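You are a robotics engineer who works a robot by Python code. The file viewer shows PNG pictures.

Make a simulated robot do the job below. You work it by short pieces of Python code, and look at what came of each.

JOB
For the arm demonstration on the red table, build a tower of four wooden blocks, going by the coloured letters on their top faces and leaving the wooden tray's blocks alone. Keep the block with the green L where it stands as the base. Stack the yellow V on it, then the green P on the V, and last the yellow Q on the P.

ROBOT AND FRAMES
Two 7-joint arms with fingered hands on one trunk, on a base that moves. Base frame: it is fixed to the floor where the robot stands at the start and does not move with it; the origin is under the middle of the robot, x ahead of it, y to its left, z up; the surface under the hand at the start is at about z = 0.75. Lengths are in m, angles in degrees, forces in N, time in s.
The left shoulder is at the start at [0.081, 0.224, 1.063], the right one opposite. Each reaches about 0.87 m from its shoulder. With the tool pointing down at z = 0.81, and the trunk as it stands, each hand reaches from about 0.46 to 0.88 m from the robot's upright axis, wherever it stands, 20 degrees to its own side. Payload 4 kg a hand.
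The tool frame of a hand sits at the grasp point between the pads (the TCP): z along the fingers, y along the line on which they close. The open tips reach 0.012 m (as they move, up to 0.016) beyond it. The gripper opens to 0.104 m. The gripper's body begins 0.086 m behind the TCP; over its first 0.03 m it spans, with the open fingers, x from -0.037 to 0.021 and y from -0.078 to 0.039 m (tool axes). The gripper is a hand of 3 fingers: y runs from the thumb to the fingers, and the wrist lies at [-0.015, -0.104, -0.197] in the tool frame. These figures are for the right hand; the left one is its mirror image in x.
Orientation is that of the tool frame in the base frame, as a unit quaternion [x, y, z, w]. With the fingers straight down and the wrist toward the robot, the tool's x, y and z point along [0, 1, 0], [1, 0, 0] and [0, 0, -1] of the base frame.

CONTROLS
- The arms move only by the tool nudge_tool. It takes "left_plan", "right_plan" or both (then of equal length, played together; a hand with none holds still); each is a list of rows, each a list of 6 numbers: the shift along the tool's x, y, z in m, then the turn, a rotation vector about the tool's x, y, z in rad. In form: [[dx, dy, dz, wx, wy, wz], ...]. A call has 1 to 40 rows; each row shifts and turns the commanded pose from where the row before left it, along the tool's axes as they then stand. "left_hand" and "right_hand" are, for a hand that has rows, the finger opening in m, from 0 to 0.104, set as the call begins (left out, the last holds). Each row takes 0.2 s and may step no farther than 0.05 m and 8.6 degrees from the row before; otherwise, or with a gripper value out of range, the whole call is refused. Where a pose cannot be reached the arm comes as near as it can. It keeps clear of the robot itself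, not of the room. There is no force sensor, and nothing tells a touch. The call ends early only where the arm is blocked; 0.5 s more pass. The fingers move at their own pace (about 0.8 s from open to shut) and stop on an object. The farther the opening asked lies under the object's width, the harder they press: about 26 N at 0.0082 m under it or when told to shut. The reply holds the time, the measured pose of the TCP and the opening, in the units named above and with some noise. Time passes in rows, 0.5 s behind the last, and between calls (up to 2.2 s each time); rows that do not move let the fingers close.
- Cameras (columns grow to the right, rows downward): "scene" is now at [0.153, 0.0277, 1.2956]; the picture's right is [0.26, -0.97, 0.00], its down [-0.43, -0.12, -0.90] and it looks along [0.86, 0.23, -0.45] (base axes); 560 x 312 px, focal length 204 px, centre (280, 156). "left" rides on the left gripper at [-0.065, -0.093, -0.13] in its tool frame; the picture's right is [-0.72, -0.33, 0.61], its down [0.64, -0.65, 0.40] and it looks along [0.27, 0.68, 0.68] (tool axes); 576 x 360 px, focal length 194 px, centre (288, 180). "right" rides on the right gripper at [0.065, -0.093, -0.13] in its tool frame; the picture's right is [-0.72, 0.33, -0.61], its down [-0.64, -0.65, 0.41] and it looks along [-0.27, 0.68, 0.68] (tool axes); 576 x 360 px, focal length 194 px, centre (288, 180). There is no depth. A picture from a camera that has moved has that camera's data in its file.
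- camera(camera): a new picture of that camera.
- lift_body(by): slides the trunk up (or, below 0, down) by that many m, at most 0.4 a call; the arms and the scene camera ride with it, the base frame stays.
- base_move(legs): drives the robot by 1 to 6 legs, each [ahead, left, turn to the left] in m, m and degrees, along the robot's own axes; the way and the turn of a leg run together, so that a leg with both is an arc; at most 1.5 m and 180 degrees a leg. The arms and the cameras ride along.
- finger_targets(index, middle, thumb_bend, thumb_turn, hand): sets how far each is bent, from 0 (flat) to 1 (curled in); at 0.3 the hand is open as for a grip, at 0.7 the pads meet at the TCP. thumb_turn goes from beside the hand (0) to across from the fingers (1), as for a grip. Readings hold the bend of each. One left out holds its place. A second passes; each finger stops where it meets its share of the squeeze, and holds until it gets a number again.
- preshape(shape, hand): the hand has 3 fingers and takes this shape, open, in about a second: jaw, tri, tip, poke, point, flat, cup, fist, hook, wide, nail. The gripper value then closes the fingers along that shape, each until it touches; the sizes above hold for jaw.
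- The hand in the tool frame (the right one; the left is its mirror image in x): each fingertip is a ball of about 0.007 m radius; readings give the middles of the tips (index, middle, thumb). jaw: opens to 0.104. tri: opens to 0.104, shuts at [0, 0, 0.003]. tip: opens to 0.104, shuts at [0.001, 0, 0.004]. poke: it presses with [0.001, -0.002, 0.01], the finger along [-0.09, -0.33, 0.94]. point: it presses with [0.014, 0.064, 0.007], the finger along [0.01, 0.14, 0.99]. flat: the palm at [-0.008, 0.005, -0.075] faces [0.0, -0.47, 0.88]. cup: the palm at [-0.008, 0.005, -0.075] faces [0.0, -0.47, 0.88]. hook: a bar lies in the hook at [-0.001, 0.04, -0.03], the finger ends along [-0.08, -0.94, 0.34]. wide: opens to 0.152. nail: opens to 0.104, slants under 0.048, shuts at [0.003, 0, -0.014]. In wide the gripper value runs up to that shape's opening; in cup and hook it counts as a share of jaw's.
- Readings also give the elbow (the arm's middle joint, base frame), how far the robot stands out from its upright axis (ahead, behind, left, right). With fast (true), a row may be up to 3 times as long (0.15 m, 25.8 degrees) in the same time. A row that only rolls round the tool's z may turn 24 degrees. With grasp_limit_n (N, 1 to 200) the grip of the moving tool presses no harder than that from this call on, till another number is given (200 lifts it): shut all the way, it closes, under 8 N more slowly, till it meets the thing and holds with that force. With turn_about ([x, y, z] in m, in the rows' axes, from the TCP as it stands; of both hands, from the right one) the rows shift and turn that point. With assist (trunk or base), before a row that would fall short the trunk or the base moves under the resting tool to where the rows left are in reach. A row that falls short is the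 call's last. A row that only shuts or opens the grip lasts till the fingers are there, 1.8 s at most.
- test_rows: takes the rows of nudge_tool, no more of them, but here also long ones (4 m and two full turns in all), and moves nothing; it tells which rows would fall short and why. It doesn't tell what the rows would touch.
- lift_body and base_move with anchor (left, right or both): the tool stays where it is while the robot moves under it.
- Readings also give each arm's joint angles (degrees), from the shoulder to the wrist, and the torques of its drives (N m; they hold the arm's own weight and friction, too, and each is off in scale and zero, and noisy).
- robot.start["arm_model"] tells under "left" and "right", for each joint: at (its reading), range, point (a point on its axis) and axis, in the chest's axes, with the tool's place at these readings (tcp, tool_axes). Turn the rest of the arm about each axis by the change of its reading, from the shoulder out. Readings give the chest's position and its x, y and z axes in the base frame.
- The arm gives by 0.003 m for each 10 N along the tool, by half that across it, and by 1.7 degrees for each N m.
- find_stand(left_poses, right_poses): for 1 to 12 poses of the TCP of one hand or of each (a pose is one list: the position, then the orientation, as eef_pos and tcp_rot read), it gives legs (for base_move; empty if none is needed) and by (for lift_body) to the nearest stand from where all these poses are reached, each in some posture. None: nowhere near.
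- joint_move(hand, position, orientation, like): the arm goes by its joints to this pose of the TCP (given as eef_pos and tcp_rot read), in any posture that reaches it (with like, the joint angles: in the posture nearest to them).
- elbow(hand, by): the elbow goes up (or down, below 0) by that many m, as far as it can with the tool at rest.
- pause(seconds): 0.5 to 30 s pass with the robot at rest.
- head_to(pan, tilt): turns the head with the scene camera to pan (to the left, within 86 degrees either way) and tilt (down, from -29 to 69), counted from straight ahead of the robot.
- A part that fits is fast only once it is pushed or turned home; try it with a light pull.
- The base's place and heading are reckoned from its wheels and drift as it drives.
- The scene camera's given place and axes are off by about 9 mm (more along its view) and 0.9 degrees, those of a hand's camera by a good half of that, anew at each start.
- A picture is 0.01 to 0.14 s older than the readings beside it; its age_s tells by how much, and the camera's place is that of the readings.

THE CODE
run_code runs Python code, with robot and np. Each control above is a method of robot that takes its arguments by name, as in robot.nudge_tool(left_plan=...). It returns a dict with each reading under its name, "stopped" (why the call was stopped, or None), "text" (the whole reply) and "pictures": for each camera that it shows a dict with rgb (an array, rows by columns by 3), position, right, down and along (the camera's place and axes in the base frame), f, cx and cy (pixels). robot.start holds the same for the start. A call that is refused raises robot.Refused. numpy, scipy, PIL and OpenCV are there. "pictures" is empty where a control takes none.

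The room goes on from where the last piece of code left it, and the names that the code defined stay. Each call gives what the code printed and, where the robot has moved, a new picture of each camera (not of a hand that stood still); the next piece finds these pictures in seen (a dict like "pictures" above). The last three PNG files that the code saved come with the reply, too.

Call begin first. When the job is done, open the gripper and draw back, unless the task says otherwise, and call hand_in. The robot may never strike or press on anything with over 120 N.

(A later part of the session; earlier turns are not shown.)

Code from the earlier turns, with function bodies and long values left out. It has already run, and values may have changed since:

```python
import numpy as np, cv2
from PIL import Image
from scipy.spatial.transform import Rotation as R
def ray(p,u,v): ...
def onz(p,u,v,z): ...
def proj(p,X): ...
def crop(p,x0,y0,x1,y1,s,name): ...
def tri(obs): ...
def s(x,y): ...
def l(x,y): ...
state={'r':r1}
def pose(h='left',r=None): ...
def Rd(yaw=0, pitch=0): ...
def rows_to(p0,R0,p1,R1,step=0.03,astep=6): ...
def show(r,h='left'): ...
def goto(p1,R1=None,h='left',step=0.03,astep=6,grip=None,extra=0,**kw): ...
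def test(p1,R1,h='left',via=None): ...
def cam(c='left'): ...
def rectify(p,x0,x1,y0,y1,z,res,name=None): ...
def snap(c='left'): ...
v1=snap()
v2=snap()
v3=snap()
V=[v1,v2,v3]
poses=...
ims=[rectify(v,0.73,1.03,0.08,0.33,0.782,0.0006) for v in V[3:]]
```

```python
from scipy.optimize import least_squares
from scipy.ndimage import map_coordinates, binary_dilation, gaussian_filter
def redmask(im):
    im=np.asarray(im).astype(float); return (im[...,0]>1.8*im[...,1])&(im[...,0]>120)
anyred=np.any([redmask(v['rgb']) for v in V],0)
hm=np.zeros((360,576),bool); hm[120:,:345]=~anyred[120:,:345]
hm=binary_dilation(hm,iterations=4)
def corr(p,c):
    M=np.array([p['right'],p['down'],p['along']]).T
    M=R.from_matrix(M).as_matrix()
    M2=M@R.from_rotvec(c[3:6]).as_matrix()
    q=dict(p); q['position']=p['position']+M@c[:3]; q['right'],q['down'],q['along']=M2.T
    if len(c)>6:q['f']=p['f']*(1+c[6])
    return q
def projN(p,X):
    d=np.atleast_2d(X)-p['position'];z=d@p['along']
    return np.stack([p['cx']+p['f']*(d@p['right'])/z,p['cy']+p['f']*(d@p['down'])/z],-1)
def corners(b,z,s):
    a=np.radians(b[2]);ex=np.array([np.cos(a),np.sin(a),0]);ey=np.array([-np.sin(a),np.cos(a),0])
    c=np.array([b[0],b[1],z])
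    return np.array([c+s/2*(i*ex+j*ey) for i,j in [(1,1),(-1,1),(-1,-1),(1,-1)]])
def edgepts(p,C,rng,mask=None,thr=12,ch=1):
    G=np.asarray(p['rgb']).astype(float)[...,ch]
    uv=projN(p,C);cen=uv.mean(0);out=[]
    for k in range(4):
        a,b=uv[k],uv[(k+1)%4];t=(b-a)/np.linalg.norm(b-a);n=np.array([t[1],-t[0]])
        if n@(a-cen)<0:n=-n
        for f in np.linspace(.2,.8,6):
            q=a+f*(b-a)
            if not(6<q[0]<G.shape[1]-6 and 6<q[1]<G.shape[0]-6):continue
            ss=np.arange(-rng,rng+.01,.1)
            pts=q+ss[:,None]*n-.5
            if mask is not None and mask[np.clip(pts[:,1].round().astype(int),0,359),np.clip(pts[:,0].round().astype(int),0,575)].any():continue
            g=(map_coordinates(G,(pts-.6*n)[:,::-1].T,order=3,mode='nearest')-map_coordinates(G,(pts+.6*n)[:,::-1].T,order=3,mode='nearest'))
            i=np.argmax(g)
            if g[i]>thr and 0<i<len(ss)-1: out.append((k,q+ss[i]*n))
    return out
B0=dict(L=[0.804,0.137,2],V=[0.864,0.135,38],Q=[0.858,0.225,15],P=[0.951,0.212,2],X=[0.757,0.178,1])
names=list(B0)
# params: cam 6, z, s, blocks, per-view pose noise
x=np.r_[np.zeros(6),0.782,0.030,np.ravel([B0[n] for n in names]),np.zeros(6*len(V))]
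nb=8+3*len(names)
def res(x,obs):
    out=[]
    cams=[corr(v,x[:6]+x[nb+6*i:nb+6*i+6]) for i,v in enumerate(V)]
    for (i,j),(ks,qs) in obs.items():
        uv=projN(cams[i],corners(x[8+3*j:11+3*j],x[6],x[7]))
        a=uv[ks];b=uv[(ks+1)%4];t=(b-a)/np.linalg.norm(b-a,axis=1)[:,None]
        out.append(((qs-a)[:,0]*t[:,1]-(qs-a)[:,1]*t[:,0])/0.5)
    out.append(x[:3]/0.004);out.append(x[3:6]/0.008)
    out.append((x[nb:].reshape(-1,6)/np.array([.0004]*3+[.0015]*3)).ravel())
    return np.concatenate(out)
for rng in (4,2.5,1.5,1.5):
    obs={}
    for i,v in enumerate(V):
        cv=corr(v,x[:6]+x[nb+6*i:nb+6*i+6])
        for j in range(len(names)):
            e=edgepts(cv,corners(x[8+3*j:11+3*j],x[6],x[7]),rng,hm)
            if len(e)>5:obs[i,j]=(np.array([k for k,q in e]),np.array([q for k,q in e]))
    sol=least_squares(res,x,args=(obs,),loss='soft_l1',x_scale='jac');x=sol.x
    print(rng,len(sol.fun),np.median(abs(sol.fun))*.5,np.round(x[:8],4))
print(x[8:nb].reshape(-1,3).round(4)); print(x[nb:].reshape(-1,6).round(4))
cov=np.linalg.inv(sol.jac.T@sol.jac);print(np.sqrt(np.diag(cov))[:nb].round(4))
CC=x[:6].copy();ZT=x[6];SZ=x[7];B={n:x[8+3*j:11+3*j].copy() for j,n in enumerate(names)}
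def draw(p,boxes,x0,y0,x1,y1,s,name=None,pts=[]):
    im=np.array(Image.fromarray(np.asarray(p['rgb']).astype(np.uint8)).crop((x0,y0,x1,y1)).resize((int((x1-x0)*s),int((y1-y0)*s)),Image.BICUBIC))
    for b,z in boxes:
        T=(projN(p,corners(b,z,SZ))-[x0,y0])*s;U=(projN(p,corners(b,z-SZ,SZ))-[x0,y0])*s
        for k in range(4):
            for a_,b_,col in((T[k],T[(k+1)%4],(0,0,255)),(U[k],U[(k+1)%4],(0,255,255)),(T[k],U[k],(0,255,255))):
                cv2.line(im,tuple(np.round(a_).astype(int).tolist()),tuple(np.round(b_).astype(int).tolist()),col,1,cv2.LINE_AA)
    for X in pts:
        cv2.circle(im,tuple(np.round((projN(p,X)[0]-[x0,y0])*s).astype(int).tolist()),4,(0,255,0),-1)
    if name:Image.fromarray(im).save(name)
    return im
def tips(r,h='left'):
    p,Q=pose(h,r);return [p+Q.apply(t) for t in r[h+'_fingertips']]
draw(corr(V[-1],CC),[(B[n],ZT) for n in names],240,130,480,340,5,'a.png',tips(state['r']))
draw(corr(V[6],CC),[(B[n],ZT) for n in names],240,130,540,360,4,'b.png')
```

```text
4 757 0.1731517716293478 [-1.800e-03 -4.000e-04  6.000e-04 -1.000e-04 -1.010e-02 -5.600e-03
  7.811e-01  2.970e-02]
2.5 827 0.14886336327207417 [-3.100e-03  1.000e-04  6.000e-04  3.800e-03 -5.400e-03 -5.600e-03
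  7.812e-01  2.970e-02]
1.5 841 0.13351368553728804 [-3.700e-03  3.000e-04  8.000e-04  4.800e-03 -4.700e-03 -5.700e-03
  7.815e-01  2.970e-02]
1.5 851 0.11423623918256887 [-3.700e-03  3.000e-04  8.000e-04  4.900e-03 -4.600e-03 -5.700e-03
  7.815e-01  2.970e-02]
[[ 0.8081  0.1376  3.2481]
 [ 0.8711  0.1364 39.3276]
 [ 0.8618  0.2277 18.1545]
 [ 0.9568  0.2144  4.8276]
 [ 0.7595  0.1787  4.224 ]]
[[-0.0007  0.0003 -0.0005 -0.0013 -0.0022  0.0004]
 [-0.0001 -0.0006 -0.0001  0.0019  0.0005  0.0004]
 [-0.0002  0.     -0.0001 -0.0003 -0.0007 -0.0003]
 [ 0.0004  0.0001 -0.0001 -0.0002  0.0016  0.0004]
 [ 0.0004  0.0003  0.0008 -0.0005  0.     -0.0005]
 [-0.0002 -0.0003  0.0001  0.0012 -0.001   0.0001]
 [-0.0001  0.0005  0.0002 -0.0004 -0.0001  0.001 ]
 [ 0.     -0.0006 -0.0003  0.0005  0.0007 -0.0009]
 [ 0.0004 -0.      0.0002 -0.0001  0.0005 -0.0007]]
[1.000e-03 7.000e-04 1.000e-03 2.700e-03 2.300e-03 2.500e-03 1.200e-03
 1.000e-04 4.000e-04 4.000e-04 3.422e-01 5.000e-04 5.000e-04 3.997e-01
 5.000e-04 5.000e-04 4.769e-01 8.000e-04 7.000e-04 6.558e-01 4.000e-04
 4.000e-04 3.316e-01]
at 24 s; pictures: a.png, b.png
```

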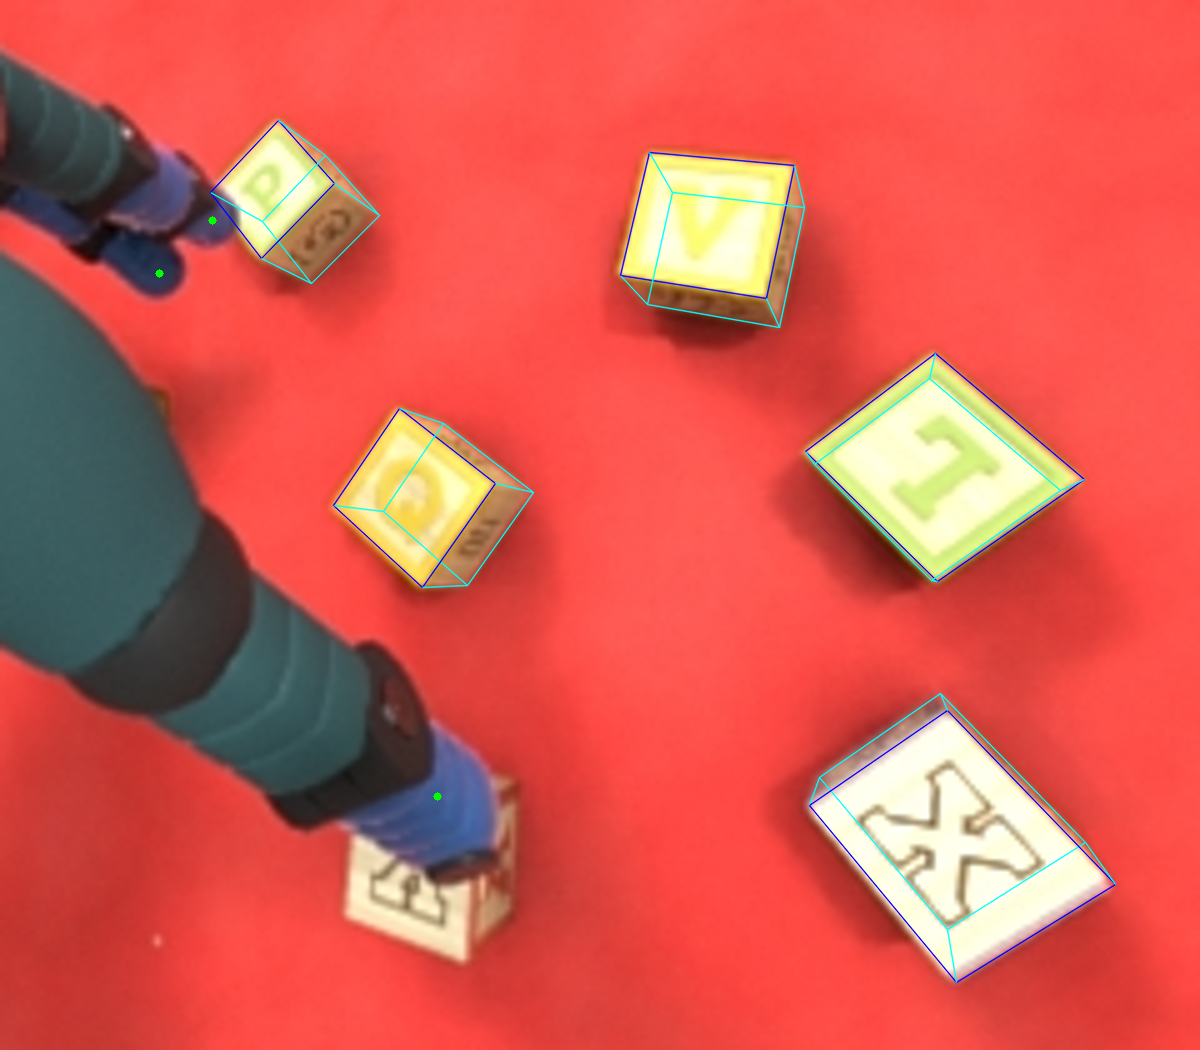

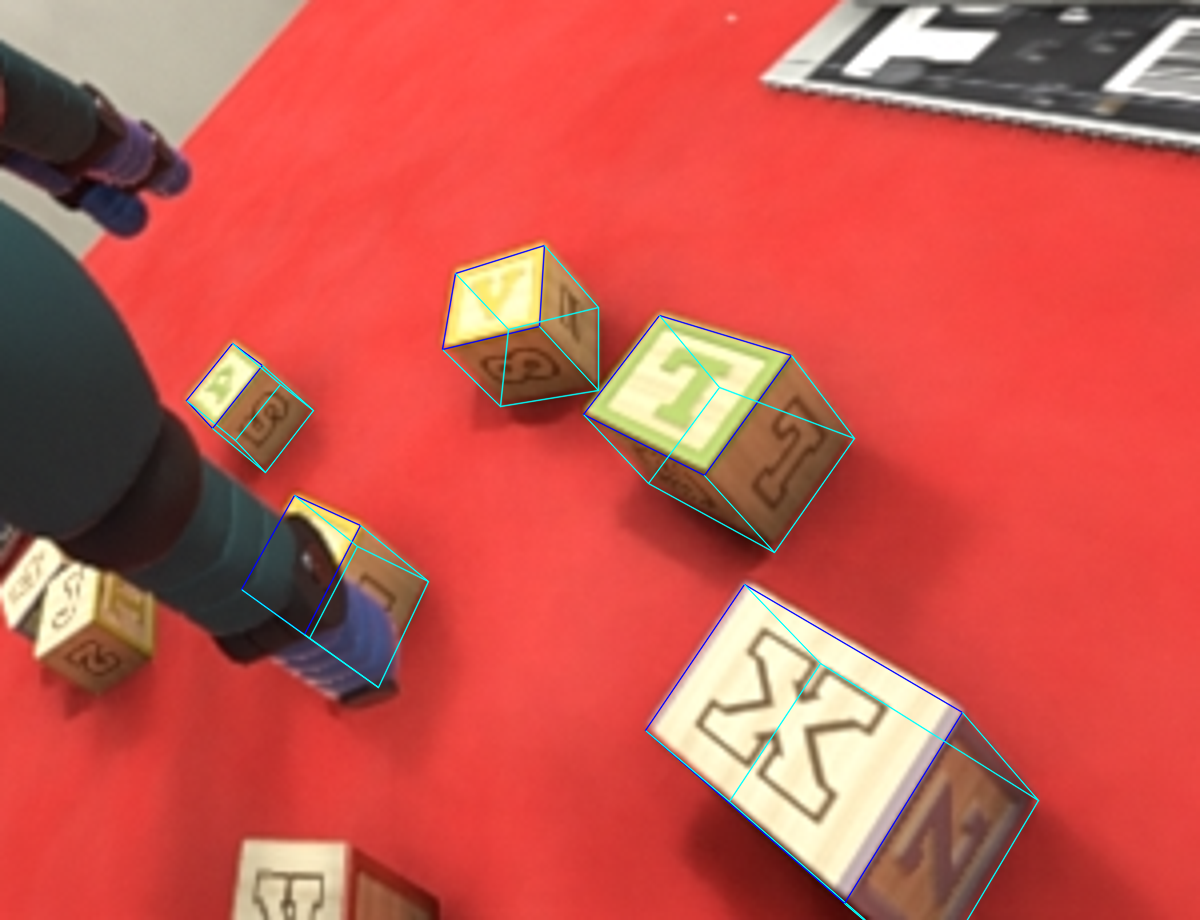

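```python
def grasp_pos(b,yaw,z,off=(0.002,0.0)):
    Q=Rd(yaw); return np.array([b[0],b[1],z])-Q.apply([off[0],off[1],0]),Q
gp,gQ=grasp_pos(B['V'],B['V'][2]-90,0.83)
goto(gp+[0,0,0.02],gQ,grip=0.056)
r=goto(gp-[0,0,0.015],gQ,step=0.015,extra=2)
print(r['left_fingertips'],r['left_bend'],np.round(tips(r),4))
v=snap()
draw(corr(v,CC),[(B[n],ZT) for n in names],220,130,480,360,4.5,'a.png',tips(state['r']))
```

```text
left t 25.7 pos [0.8682 0.1344 0.8506] ypr [-50.7  -0.2  -0.2] gap 0.0548 stopped None
left t 26.7 pos [0.8711 0.1347 0.8157] ypr [-50.6  -0.1  -0.2] gap 0.0548 stopped None
[[-0.0058, 0.0345, 0.0043], [0.0114, 0.0352, 0.004], [0.0001, -0.0353, 0.0023]] [0.48, 0.48, 0.5, 1.0] [[0.8885 0.1043 0.8115]
 [0.9023 0.1147 0.8118]
 [0.8488 0.162  0.8133]]
at 27 s; pictures: scene, left, a.png
```

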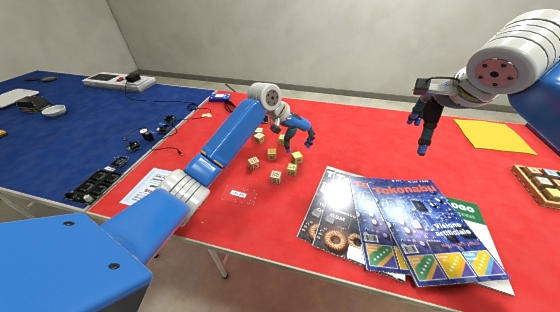

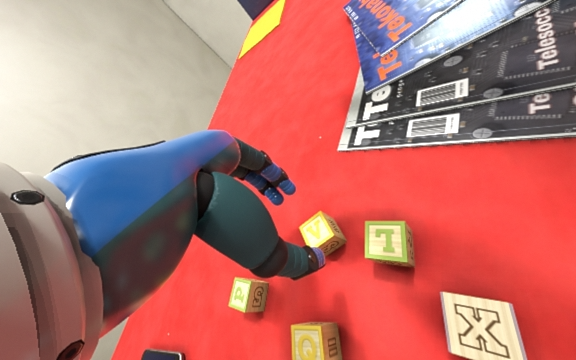

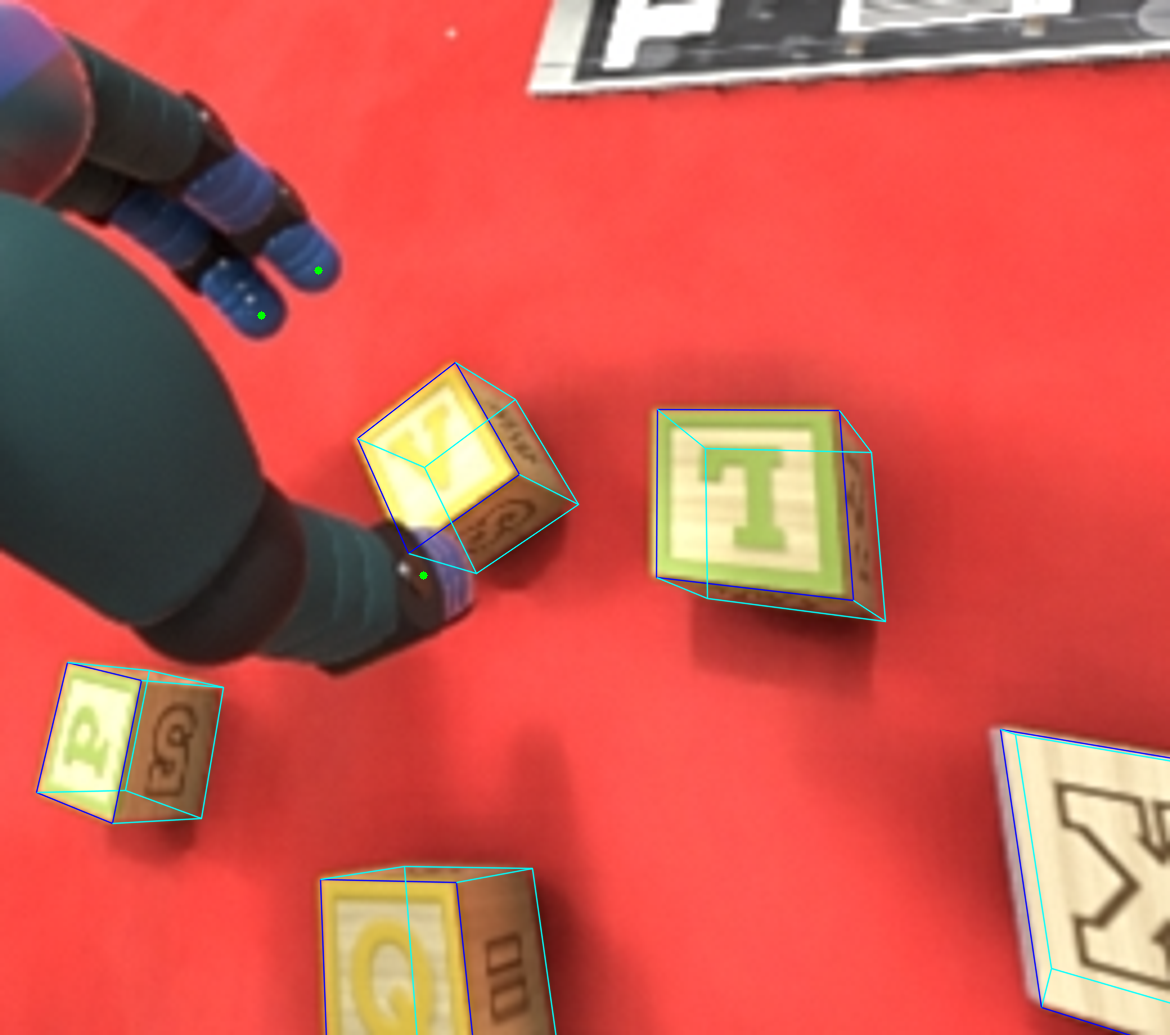

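```python
gp,gQ=grasp_pos(B['V'],B['V'][2]-90,0.7705)
goto(gp+[0,0,0.02],gQ,step=0.012)
r=goto(gp,gQ,step=0.007,extra=2)
print(gp,np.round(tips(r),4))
v=snap()
draw(corr(v,CC),[(B[n],ZT) for n in names],220,130,440,320,5,'a.png',tips(state['r']))
```

```text
left t 27.8 pos [0.8698 0.1351 0.7893] ypr [-50.6   0.1   0.3] gap 0.0548 stopped None
left t 28.8 pos [0.8687 0.1345 0.7709] ypr [-51.1  -0.   -0.1] gap 0.0548 stopped None
[0.86955751 0.13516258 0.7705    ] [[0.8859 0.104  0.7667]
 [0.8997 0.1143 0.767 ]
 [0.8466 0.162  0.7685]]
at 29 s; pictures: scene, left, a.png
```

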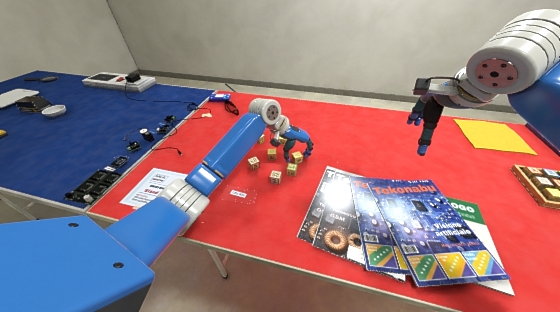

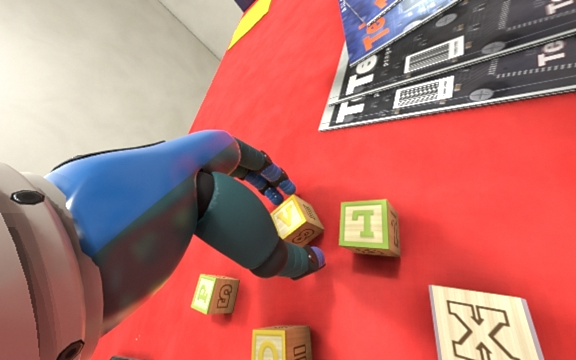

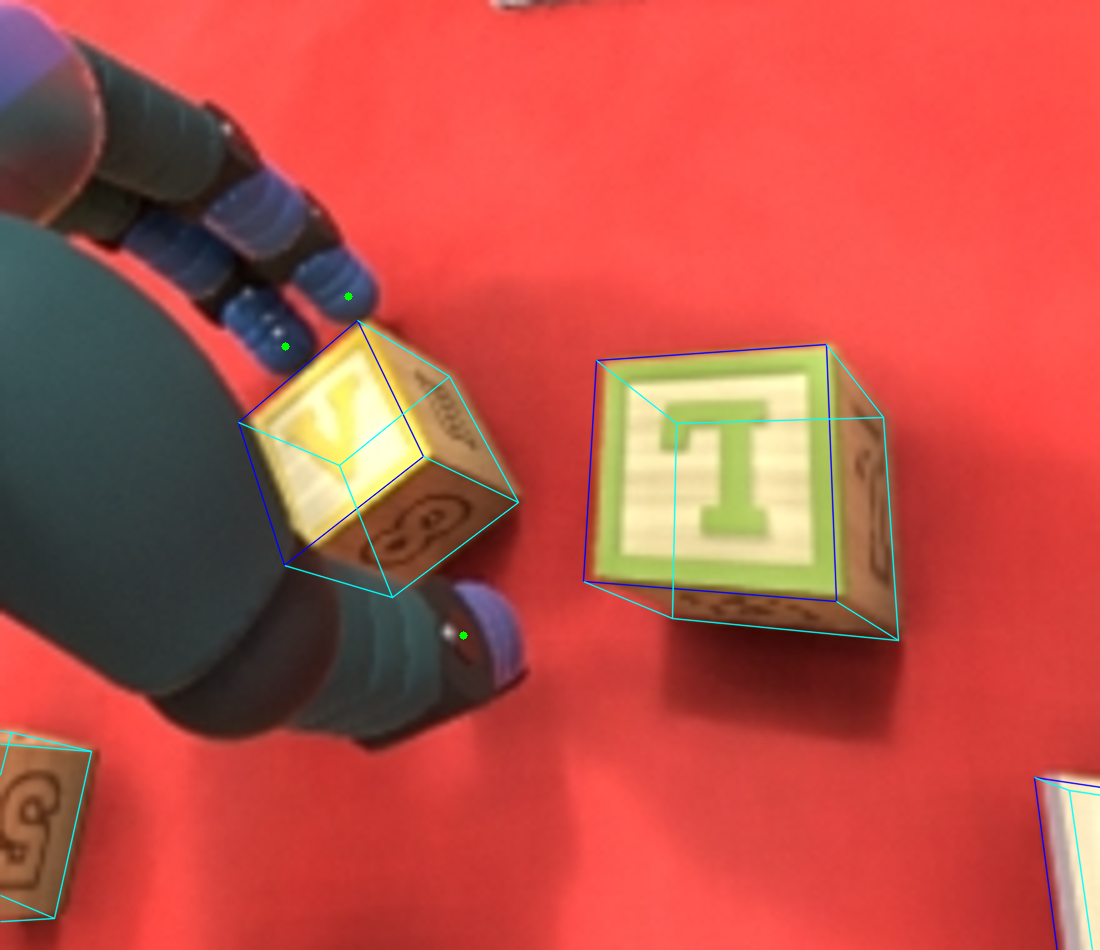

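```python
def hold(n=4,grip=None,h='left',**kw):
    a={h+'_plan':[[0]*6]*n}
    if grip is not None:a[h+'_hand']=grip
    r=robot.nudge_tool(**a,**kw);state['r']=r;show(r,h);print(r[h+'_fingertips'],r[h+'_bend']);return r
r=hold(6,grip=0.0,grasp_limit_n=8)
v=snap()
draw(corr(v,CC),[(B[n],ZT) for n in names],220,130,440,320,5,'a.png',tips(state['r']))
```

```text
left t 31.2 pos [0.8693 0.1364 0.7706] ypr [-51.1  -0.   -0.1] gap 0.0261 stopped None
[[-0.0061, 0.0181, 0.0046], [0.0111, 0.0186, 0.0036], [-0.0005, -0.0222, 0.0029]] [0.61, 0.61, 0.59, 1.0]
at 31 s; pictures: scene, left, a.png
```

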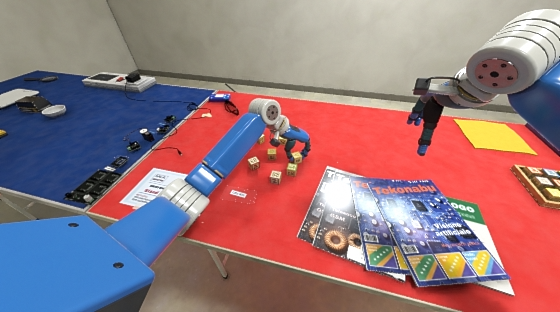

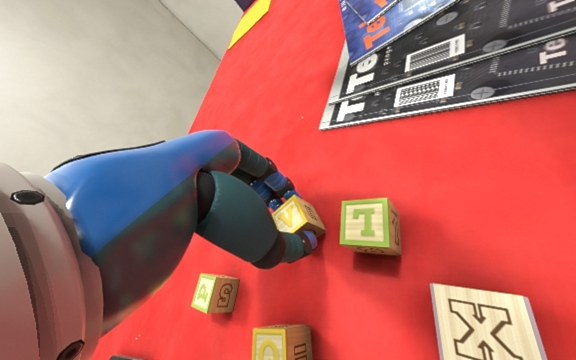

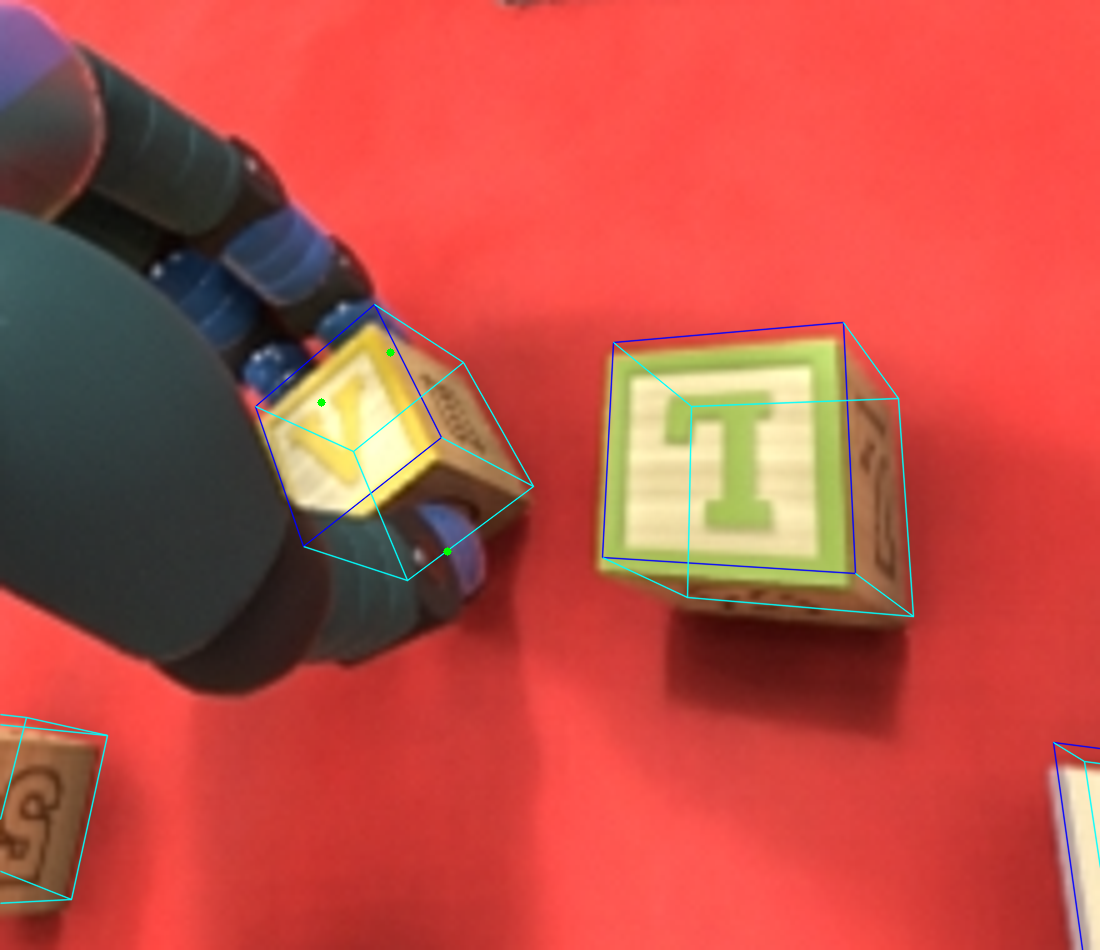

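```python
goto(gp+[0,0,0.02],gQ,step=0.007)
r=goto(gp+[0,0,0.07],gQ,step=0.015,extra=1)
print(r['left_fingertips'])
v=snap()
crop(v,255,180,345,260,12,'a.png')
```

```text
left t 32.1 pos [0.869  0.1341 0.7918] ypr [-50.6   0.1  -0.1] gap 0.0256 stopped None
left t 33.6 pos [0.8703 0.1343 0.8409] ypr [-50.6   0.    0.4] gap 0.0112 stopped None
[[-0.0057, 0.0121, 0.0038], [0.0116, 0.0124, 0.0043], [-0.0007, -0.0156, 0.0031]]
at 34 s; pictures: scene, left, a.png
```

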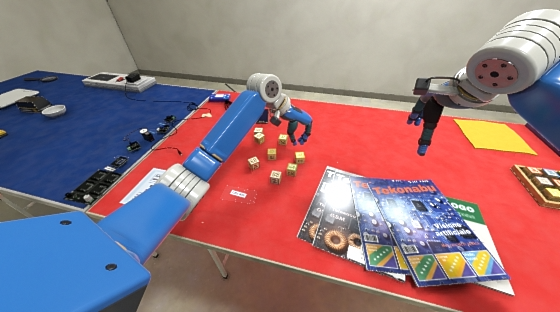

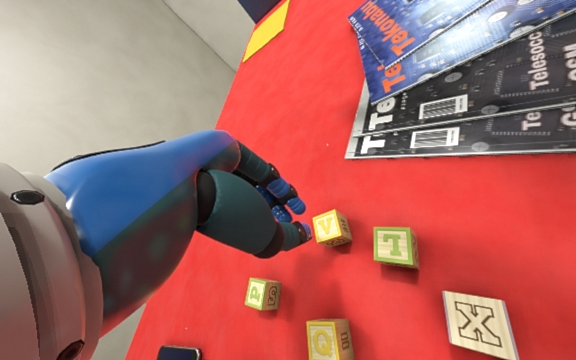

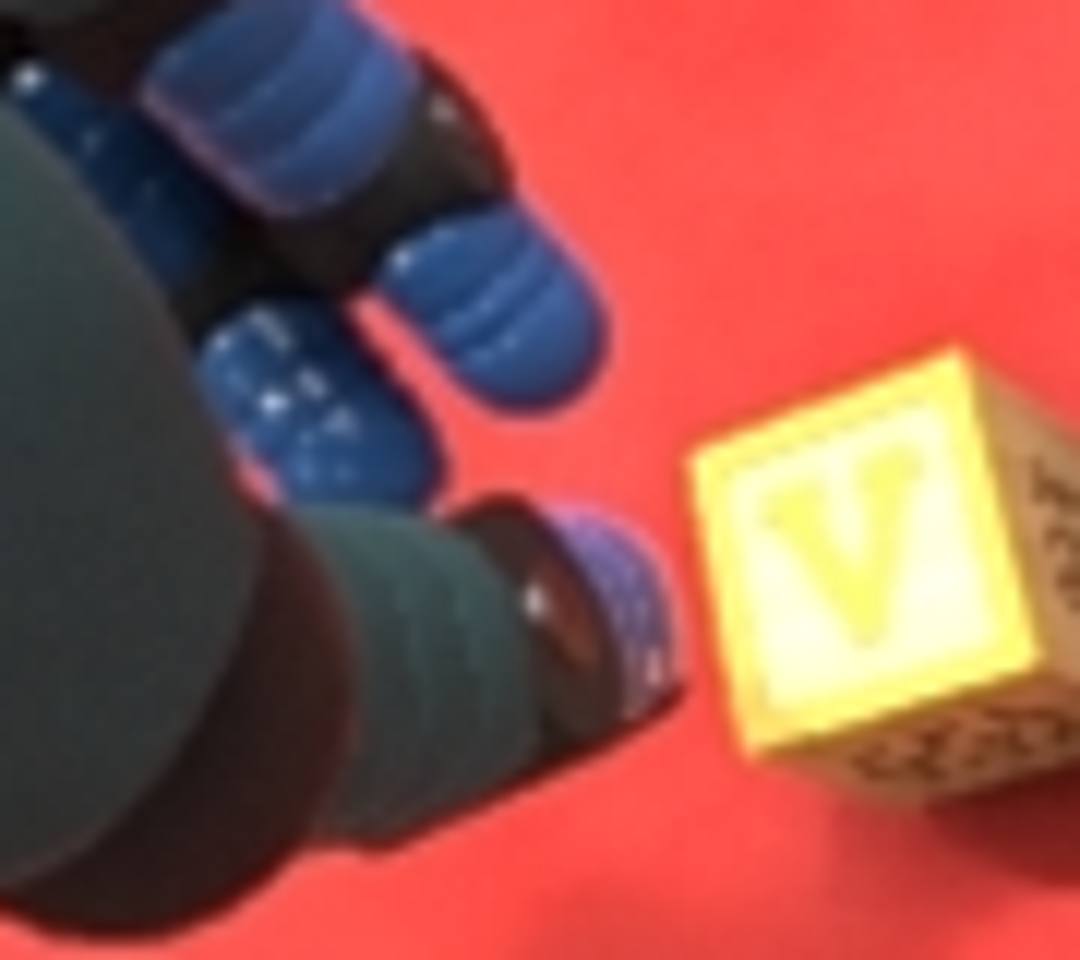

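```python
r=hold(5,grip=0.104)
def fit_blocks(vs,Bs,free,rngs=(4,2.5,1.5),mask=hm,verbose=True):
    # Bs: name->(x,y,yaw,z); free: names to fit; others anchor the per-view pose
    nm=list(Bs);nf=len(free)
    x=np.r_[np.ravel([Bs[n][:3] for n in free]),np.zeros(6*len(vs))]
    def bl(x,n):
        return x[3*free.index(n):3*free.index(n)+3] if n in free else Bs[n][:3]
    def rs(x,obs):
        cams=[corr(v,CC+x[3*nf+6*i:3*nf+6*i+6]) for i,v in enumerate(vs)];out=[]
        for (i,n),(ks,qs) in obs.items():
            uv=projN(cams[i],corners(bl(x,n),Bs[n][3],SZ))
            a=uv[ks];b=uv[(ks+1)%4];t=(b-a)/np.linalg.norm(b-a,axis=1)[:,None]
            out.append(((qs-a)[:,0]*t[:,1]-(qs-a)[:,1]*t[:,0])/0.5)
        out.append((x[3*nf:].reshape(-1,6)/np.array([.0007]*3+[.002]*3)).ravel())
        out.append(((x[:3*nf]-np.ravel([Bs[n][:3] for n in free])).reshape(-1,3)/[.05,.05,50]).ravel())
        return np.concatenate(out)
    for rng in rngs:
        obs={}
        for i,v in enumerate(vs):
            cv=corr(v,CC+x[3*nf+6*i:3*nf+6*i+6])
            for n in nm:
                e=edgepts(cv,corners(bl(x,n),Bs[n][3],SZ),rng,mask)
                if len(e)>5:obs[i,n]=(np.array([k for k,q in e]),np.array([q for k,q in e]))
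        sol=least_squares(rs,x,args=(obs,),loss='soft_l1',x_scale='jac');x=sol.x
    if verbose:print('n',{k:len(o[0]) for k,o in obs.items()},'med px',np.median(abs(sol.fun))*.5)
    out={n:np.r_[bl(x,n),Bs[n][3]] for n in nm}
    return out,[corr(v,CC+x[3*nf+6*i:3*nf+6*i+6]) for i,v in enumerate(vs)]
goto([0.87,0.19,0.85],Rd(0),extra=2)
v=snap(); cv=corr(v,CC)
Bs={n:np.r_[B[n],ZT] for n in names}
draw(cv,[(b[:3],b[3]) for b in Bs.values()],240,130,540,360,4,'a.png')
rectify(cv,0.73,1.03,0.08,0.33,ZT,0.0003,'b.png');
```

```text
left t 35.7 pos [0.8702 0.1343 0.8408] ypr [-50.6   0.    0.4] gap 0.1029 stopped None
[[-0.0071, 0.0576, 0.0037], [0.0107, 0.0582, 0.004], [0.0008, -0.0596, 0.0016]] [0.31, 0.3, 0.3, 0.97]
left t 38.0 pos [0.8689 0.1913 0.8499] ypr [ 0.   0.  -0.3] gap 0.1029 stopped None
at 38 s; pictures: scene, left, a.png, b.png
```

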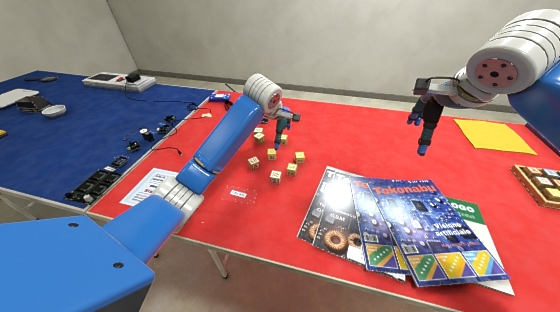

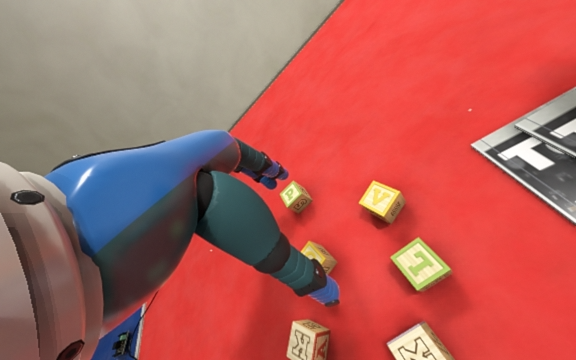

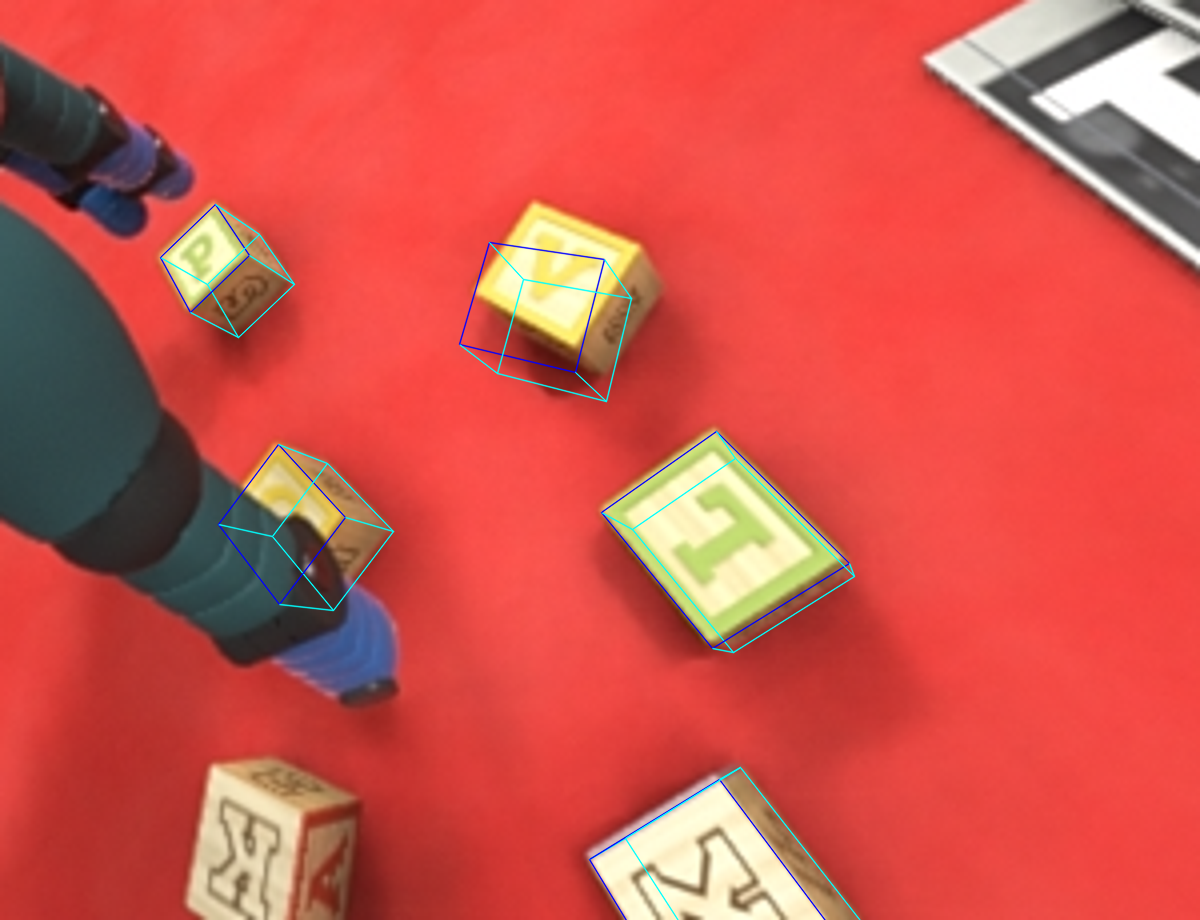

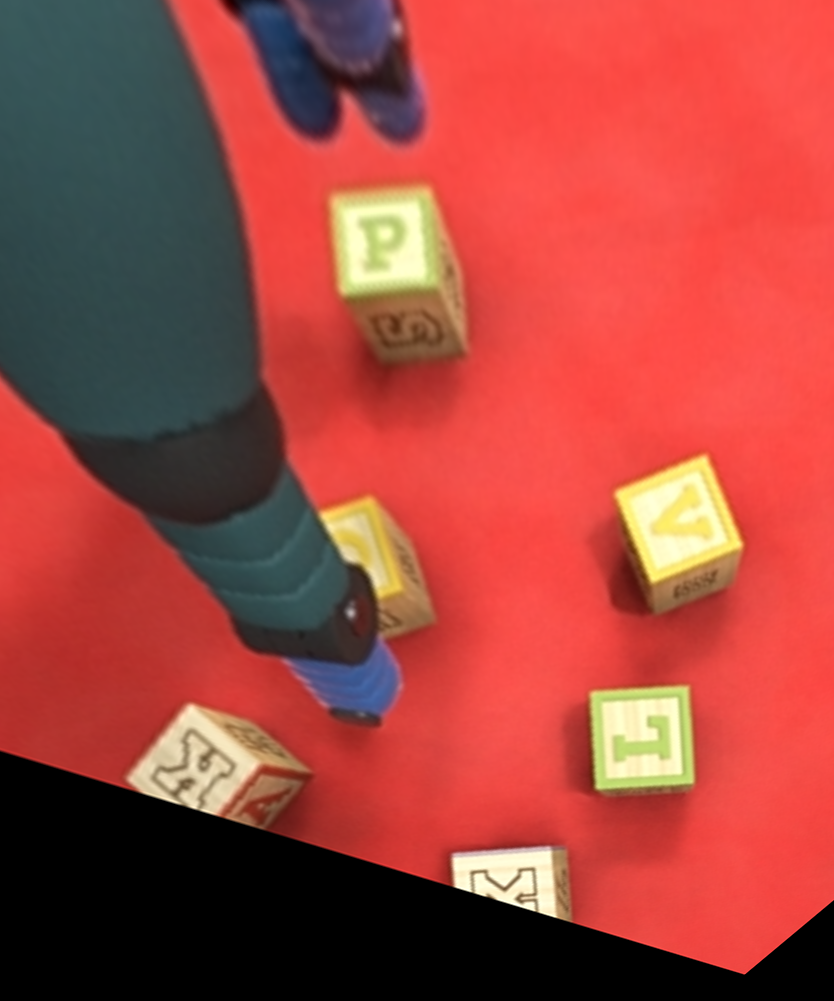

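```python
Bs['V']=np.array([0.874,0.126,22,ZT])
Bs,cs=fit_blocks([v],Bs,['V']);print(Bs['V'])
pr=robot.start['pictures']['right'];p0,R0=pose('right',robot.start)
camR_off=R0.inv().apply(pr['position']-p0);camR_ax=R0.inv().apply(np.array([pr['right'],pr['down'],pr['along']]))
def rcam(p,Q):
    a=Q.apply(camR_ax);return dict(position=p+Q.apply(camR_off),right=a[0],down=a[1],along=a[2],f=193.8,cx=288,cy=180)
for yaw,pit in [(45,30),(60,35),(60,45),(75,35),(45,45)]:
    Q=Rd(yaw,pit);c=np.array([0.81,-0.07,0.90]);p=c-Q.apply(camR_off)
    k=rcam(p,Q)
    print(yaw,pit,'tcp',p.round(3),'wrist',(p+Q.apply([-.015,-.104,-.197])).round(3),'thumb',(p+Q.apply([0,-.06,0])).round(3),projN(k,[[0.81,0.137,0.90],[0.81,0.137,0.77],[0.874,0.126,0.77],[0.957,0.214,0.77]]).round(0).tolist())
    test(p,Q,'right')
```

```text
n {(0, 'L'): 24, (0, 'V'): 24, (0, 'Q'): 8, (0, 'P'): 22, (0, 'X'): 11} med px 0.09838616282713519
[ 0.87348025  0.12679833 22.09319181  0.78148563]
45 30 tcp [ 0.96  -0.014  0.833] wrist [ 0.837 -0.158  0.952] thumb [ 0.923 -0.051  0.803] [[70.0, -113.0], [-11.0, 92.0], [112.0, 138.0], [176.0, 123.0]]
every row is in reach
right fingertips at the last pose, as now bent (base frame): [[0.991, 0.026, 0.861], [1.004, 0.015, 0.861], [0.923, -0.05, 0.803]]
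60 35 tcp [0.943 0.027 0.846] wrist [ 0.857 -0.152  0.948] thumb [ 0.918 -0.015  0.812] [[166.0, 16.0], [76.0, 146.0], [156.0, 183.0], [211.0, 171.0]]
every row is in reach
right fingertips at the last pose, as now bent (base frame): [[0.961, 0.073, 0.878], [0.976, 0.065, 0.878], [0.918, -0.014, 0.812]]
60 45 tcp [0.946 0.034 0.873] wrist [ 0.853 -0.158  0.939] thumb [ 0.925 -0.003  0.831] [[139.0, 49.0], [23.0, 180.0], [120.0, 217.0], [185.0, 200.0]]
every row is in reach
right fingertips at the last pose, as now bent (base frame): [[0.962, 0.073, 0.913], [0.977, 0.066, 0.913], [0.925, -0.002, 0.831]]
75 35 tcp [0.913 0.058 0.846] wrist [ 0.876 -0.137  0.948] thumb [0.9   0.011 0.812] [[227.0, 75.0], [145.0, 177.0], [201.0, 212.0], [249.0, 204.0]]
every row is in reach
right fingertips at the last pose, as now bent (base frame): [[0.919, 0.107, 0.878], [0.936, 0.104, 0.878], [0.9, 0.012, 0.812]]
45 45 tcp [ 0.968 -0.005  0.873] wrist [ 0.828 -0.166  0.939] thumb [ 0.938 -0.035  0.831] [[30.0, -47.0], [-136.0, 138.0], [44.0, 187.0], [130.0, 167.0]]
every row is in reach
right fingertips at the last pose, as now bent (base frame): [[0.994, 0.029, 0.914], [1.007, 0.018, 0.914], [0.939, -0.034, 0.832]]
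at 38 s; pictures: scene
```

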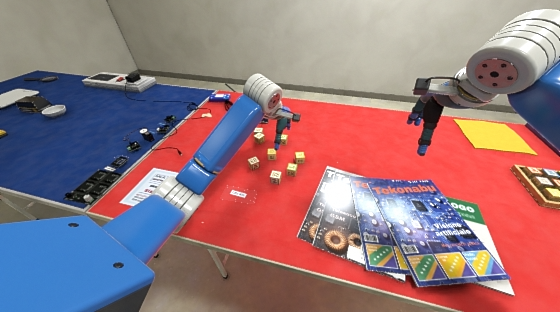

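```python
goto([0.81,0.14,0.87],Rd(3),grip=0.03)
Qo=Rd(60,45);po=np.array([0.81,-0.09,0.90])-Qo.apply(camR_off)
goto([po[0],po[1]-0.03,0.96],Qo,h='right',grip=0.015)
r=goto(po,Qo,h='right',step=0.02,extra=1)
print(r['right_elbow'],r['left_fingertips'],r['left_bend'])
pr=cam('right')
uv=projN(pr,[0.81,0.14,0.89])[0].astype(int);print(uv)
draw(pr,[],uv[0]-80,uv[1]-80,uv[0]+80,uv[1]+70,7,'a.png',tips(r))
```

```text
left t 39.1 pos [0.8096 0.1403 0.869 ] ypr [2.9 0.  0.2] gap 0.0413 stopped None
right t 42.9 pos [ 0.9457 -0.0149  0.96  ] ypr [ 67.7 -20.5  40.8] gap 0.014 stopped None
right t 44.5 pos [0.9475 0.0113 0.8737] ypr [ 68.  -20.9  41.2] gap 0.014 stopped None
[0.5505, -0.2854, 0.9031] [[-0.0064, 0.0222, 0.0033], [0.0113, 0.0221, 0.0037], [0.0004, -0.0223, 0.0027]] [0.59, 0.58, 0.58, 1.0]
[128  54]
at 45 s; pictures: scene, right, left, a.png
```

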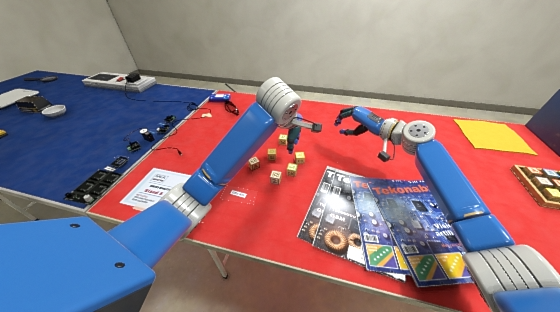

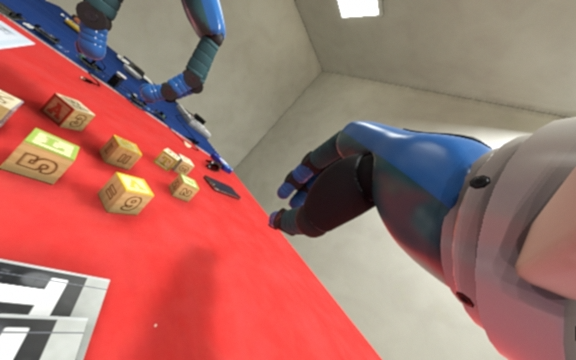

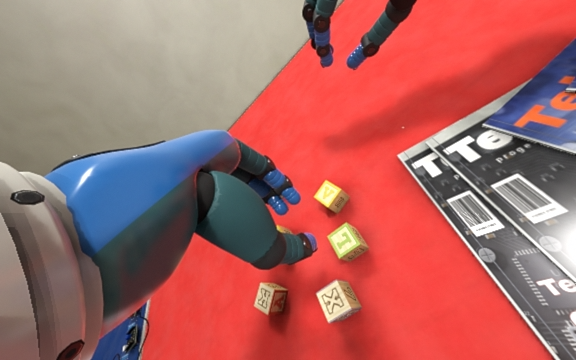

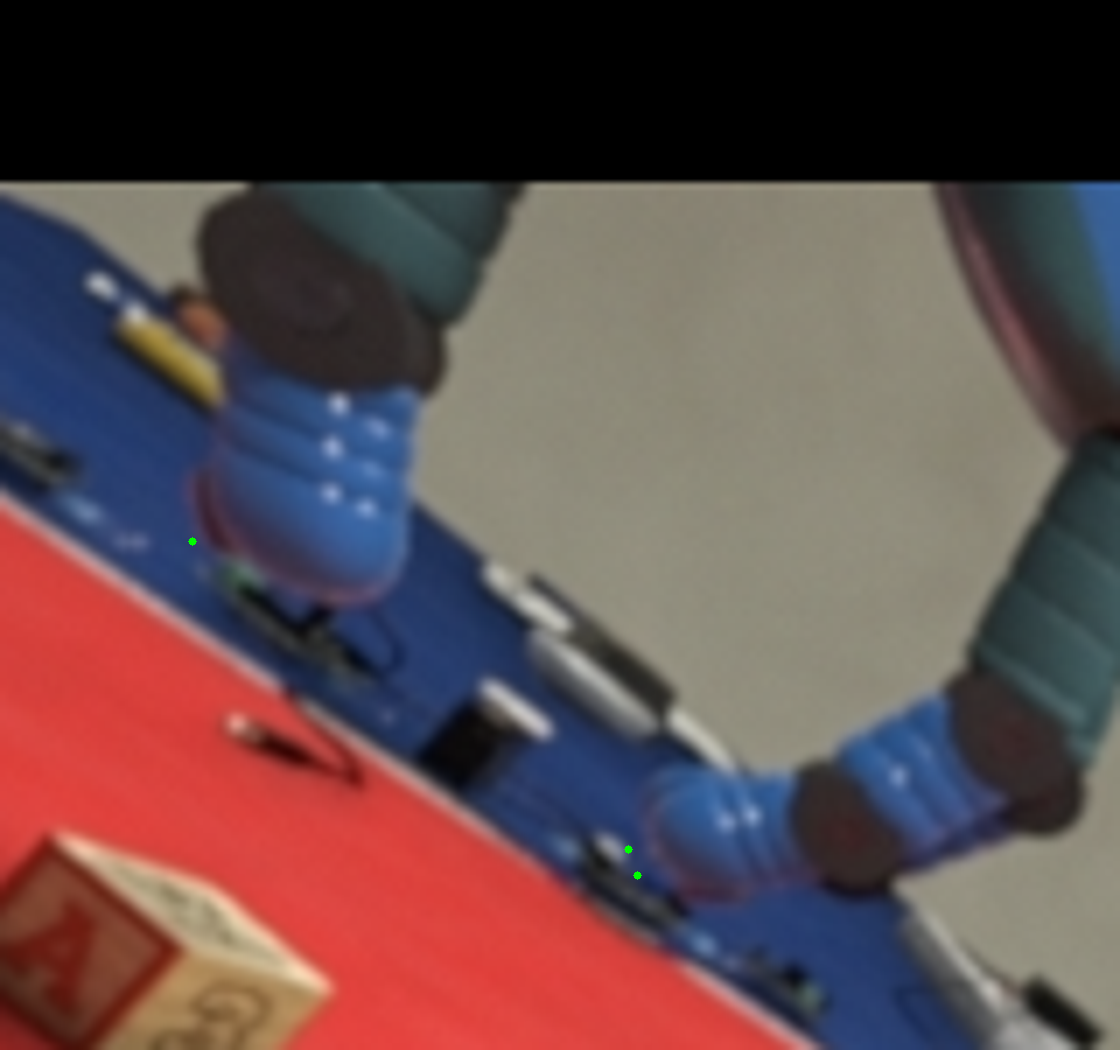

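```python
def rect_plane(p,c,ex,ez,w,h,res):
    a=np.arange(-w/2,w/2,res);b=np.arange(h/2,-h/2,-res);A,Bb=np.meshgrid(a,b)
    X=np.array(c)+A[...,None]*np.array(ex)+Bb[...,None]*np.array(ez)
    uv=projN(p,X.reshape(-1,3)).reshape(*A.shape,2)-.5
    return cv2.remap(np.asarray(p['rgb']).astype(np.uint8),uv[...,0].astype(np.float32),uv[...,1].astype(np.float32),cv2.INTER_CUBIC)
def vcam(p,target,w=0.14,n=900,hh=None):
    # virtual upright camera at same position, aimed at target
    o=p['position'];a=np.array(target)-o;D=np.linalg.norm(a);a/=D
    rr=np.cross(a,[0,0,1]);rr/=np.linalg.norm(rr);dn=np.cross(a,rr)
    hh=hh or w
    im=rect_plane(p,target,rr,-dn,w,hh,w/n)
    return dict(rgb=im,position=o,right=rr,down=dn,along=a,f=D/(w/n),cx=im.shape[1]/2,cy=im.shape[0]/2)
def drawv(k,boxes,name=None,pts=[]):
    return draw(k,boxes,0,0,k['rgb'].shape[1],k['rgb'].shape[0],1,name,pts)
k=vcam(pr,[0.83,0.14,0.83],0.2,1100)
drawv(k,[(b[:3],b[3]) for b in Bs.values()],'a.png',tips(r));
```

```text
at 45 s; pictures: a.png
```

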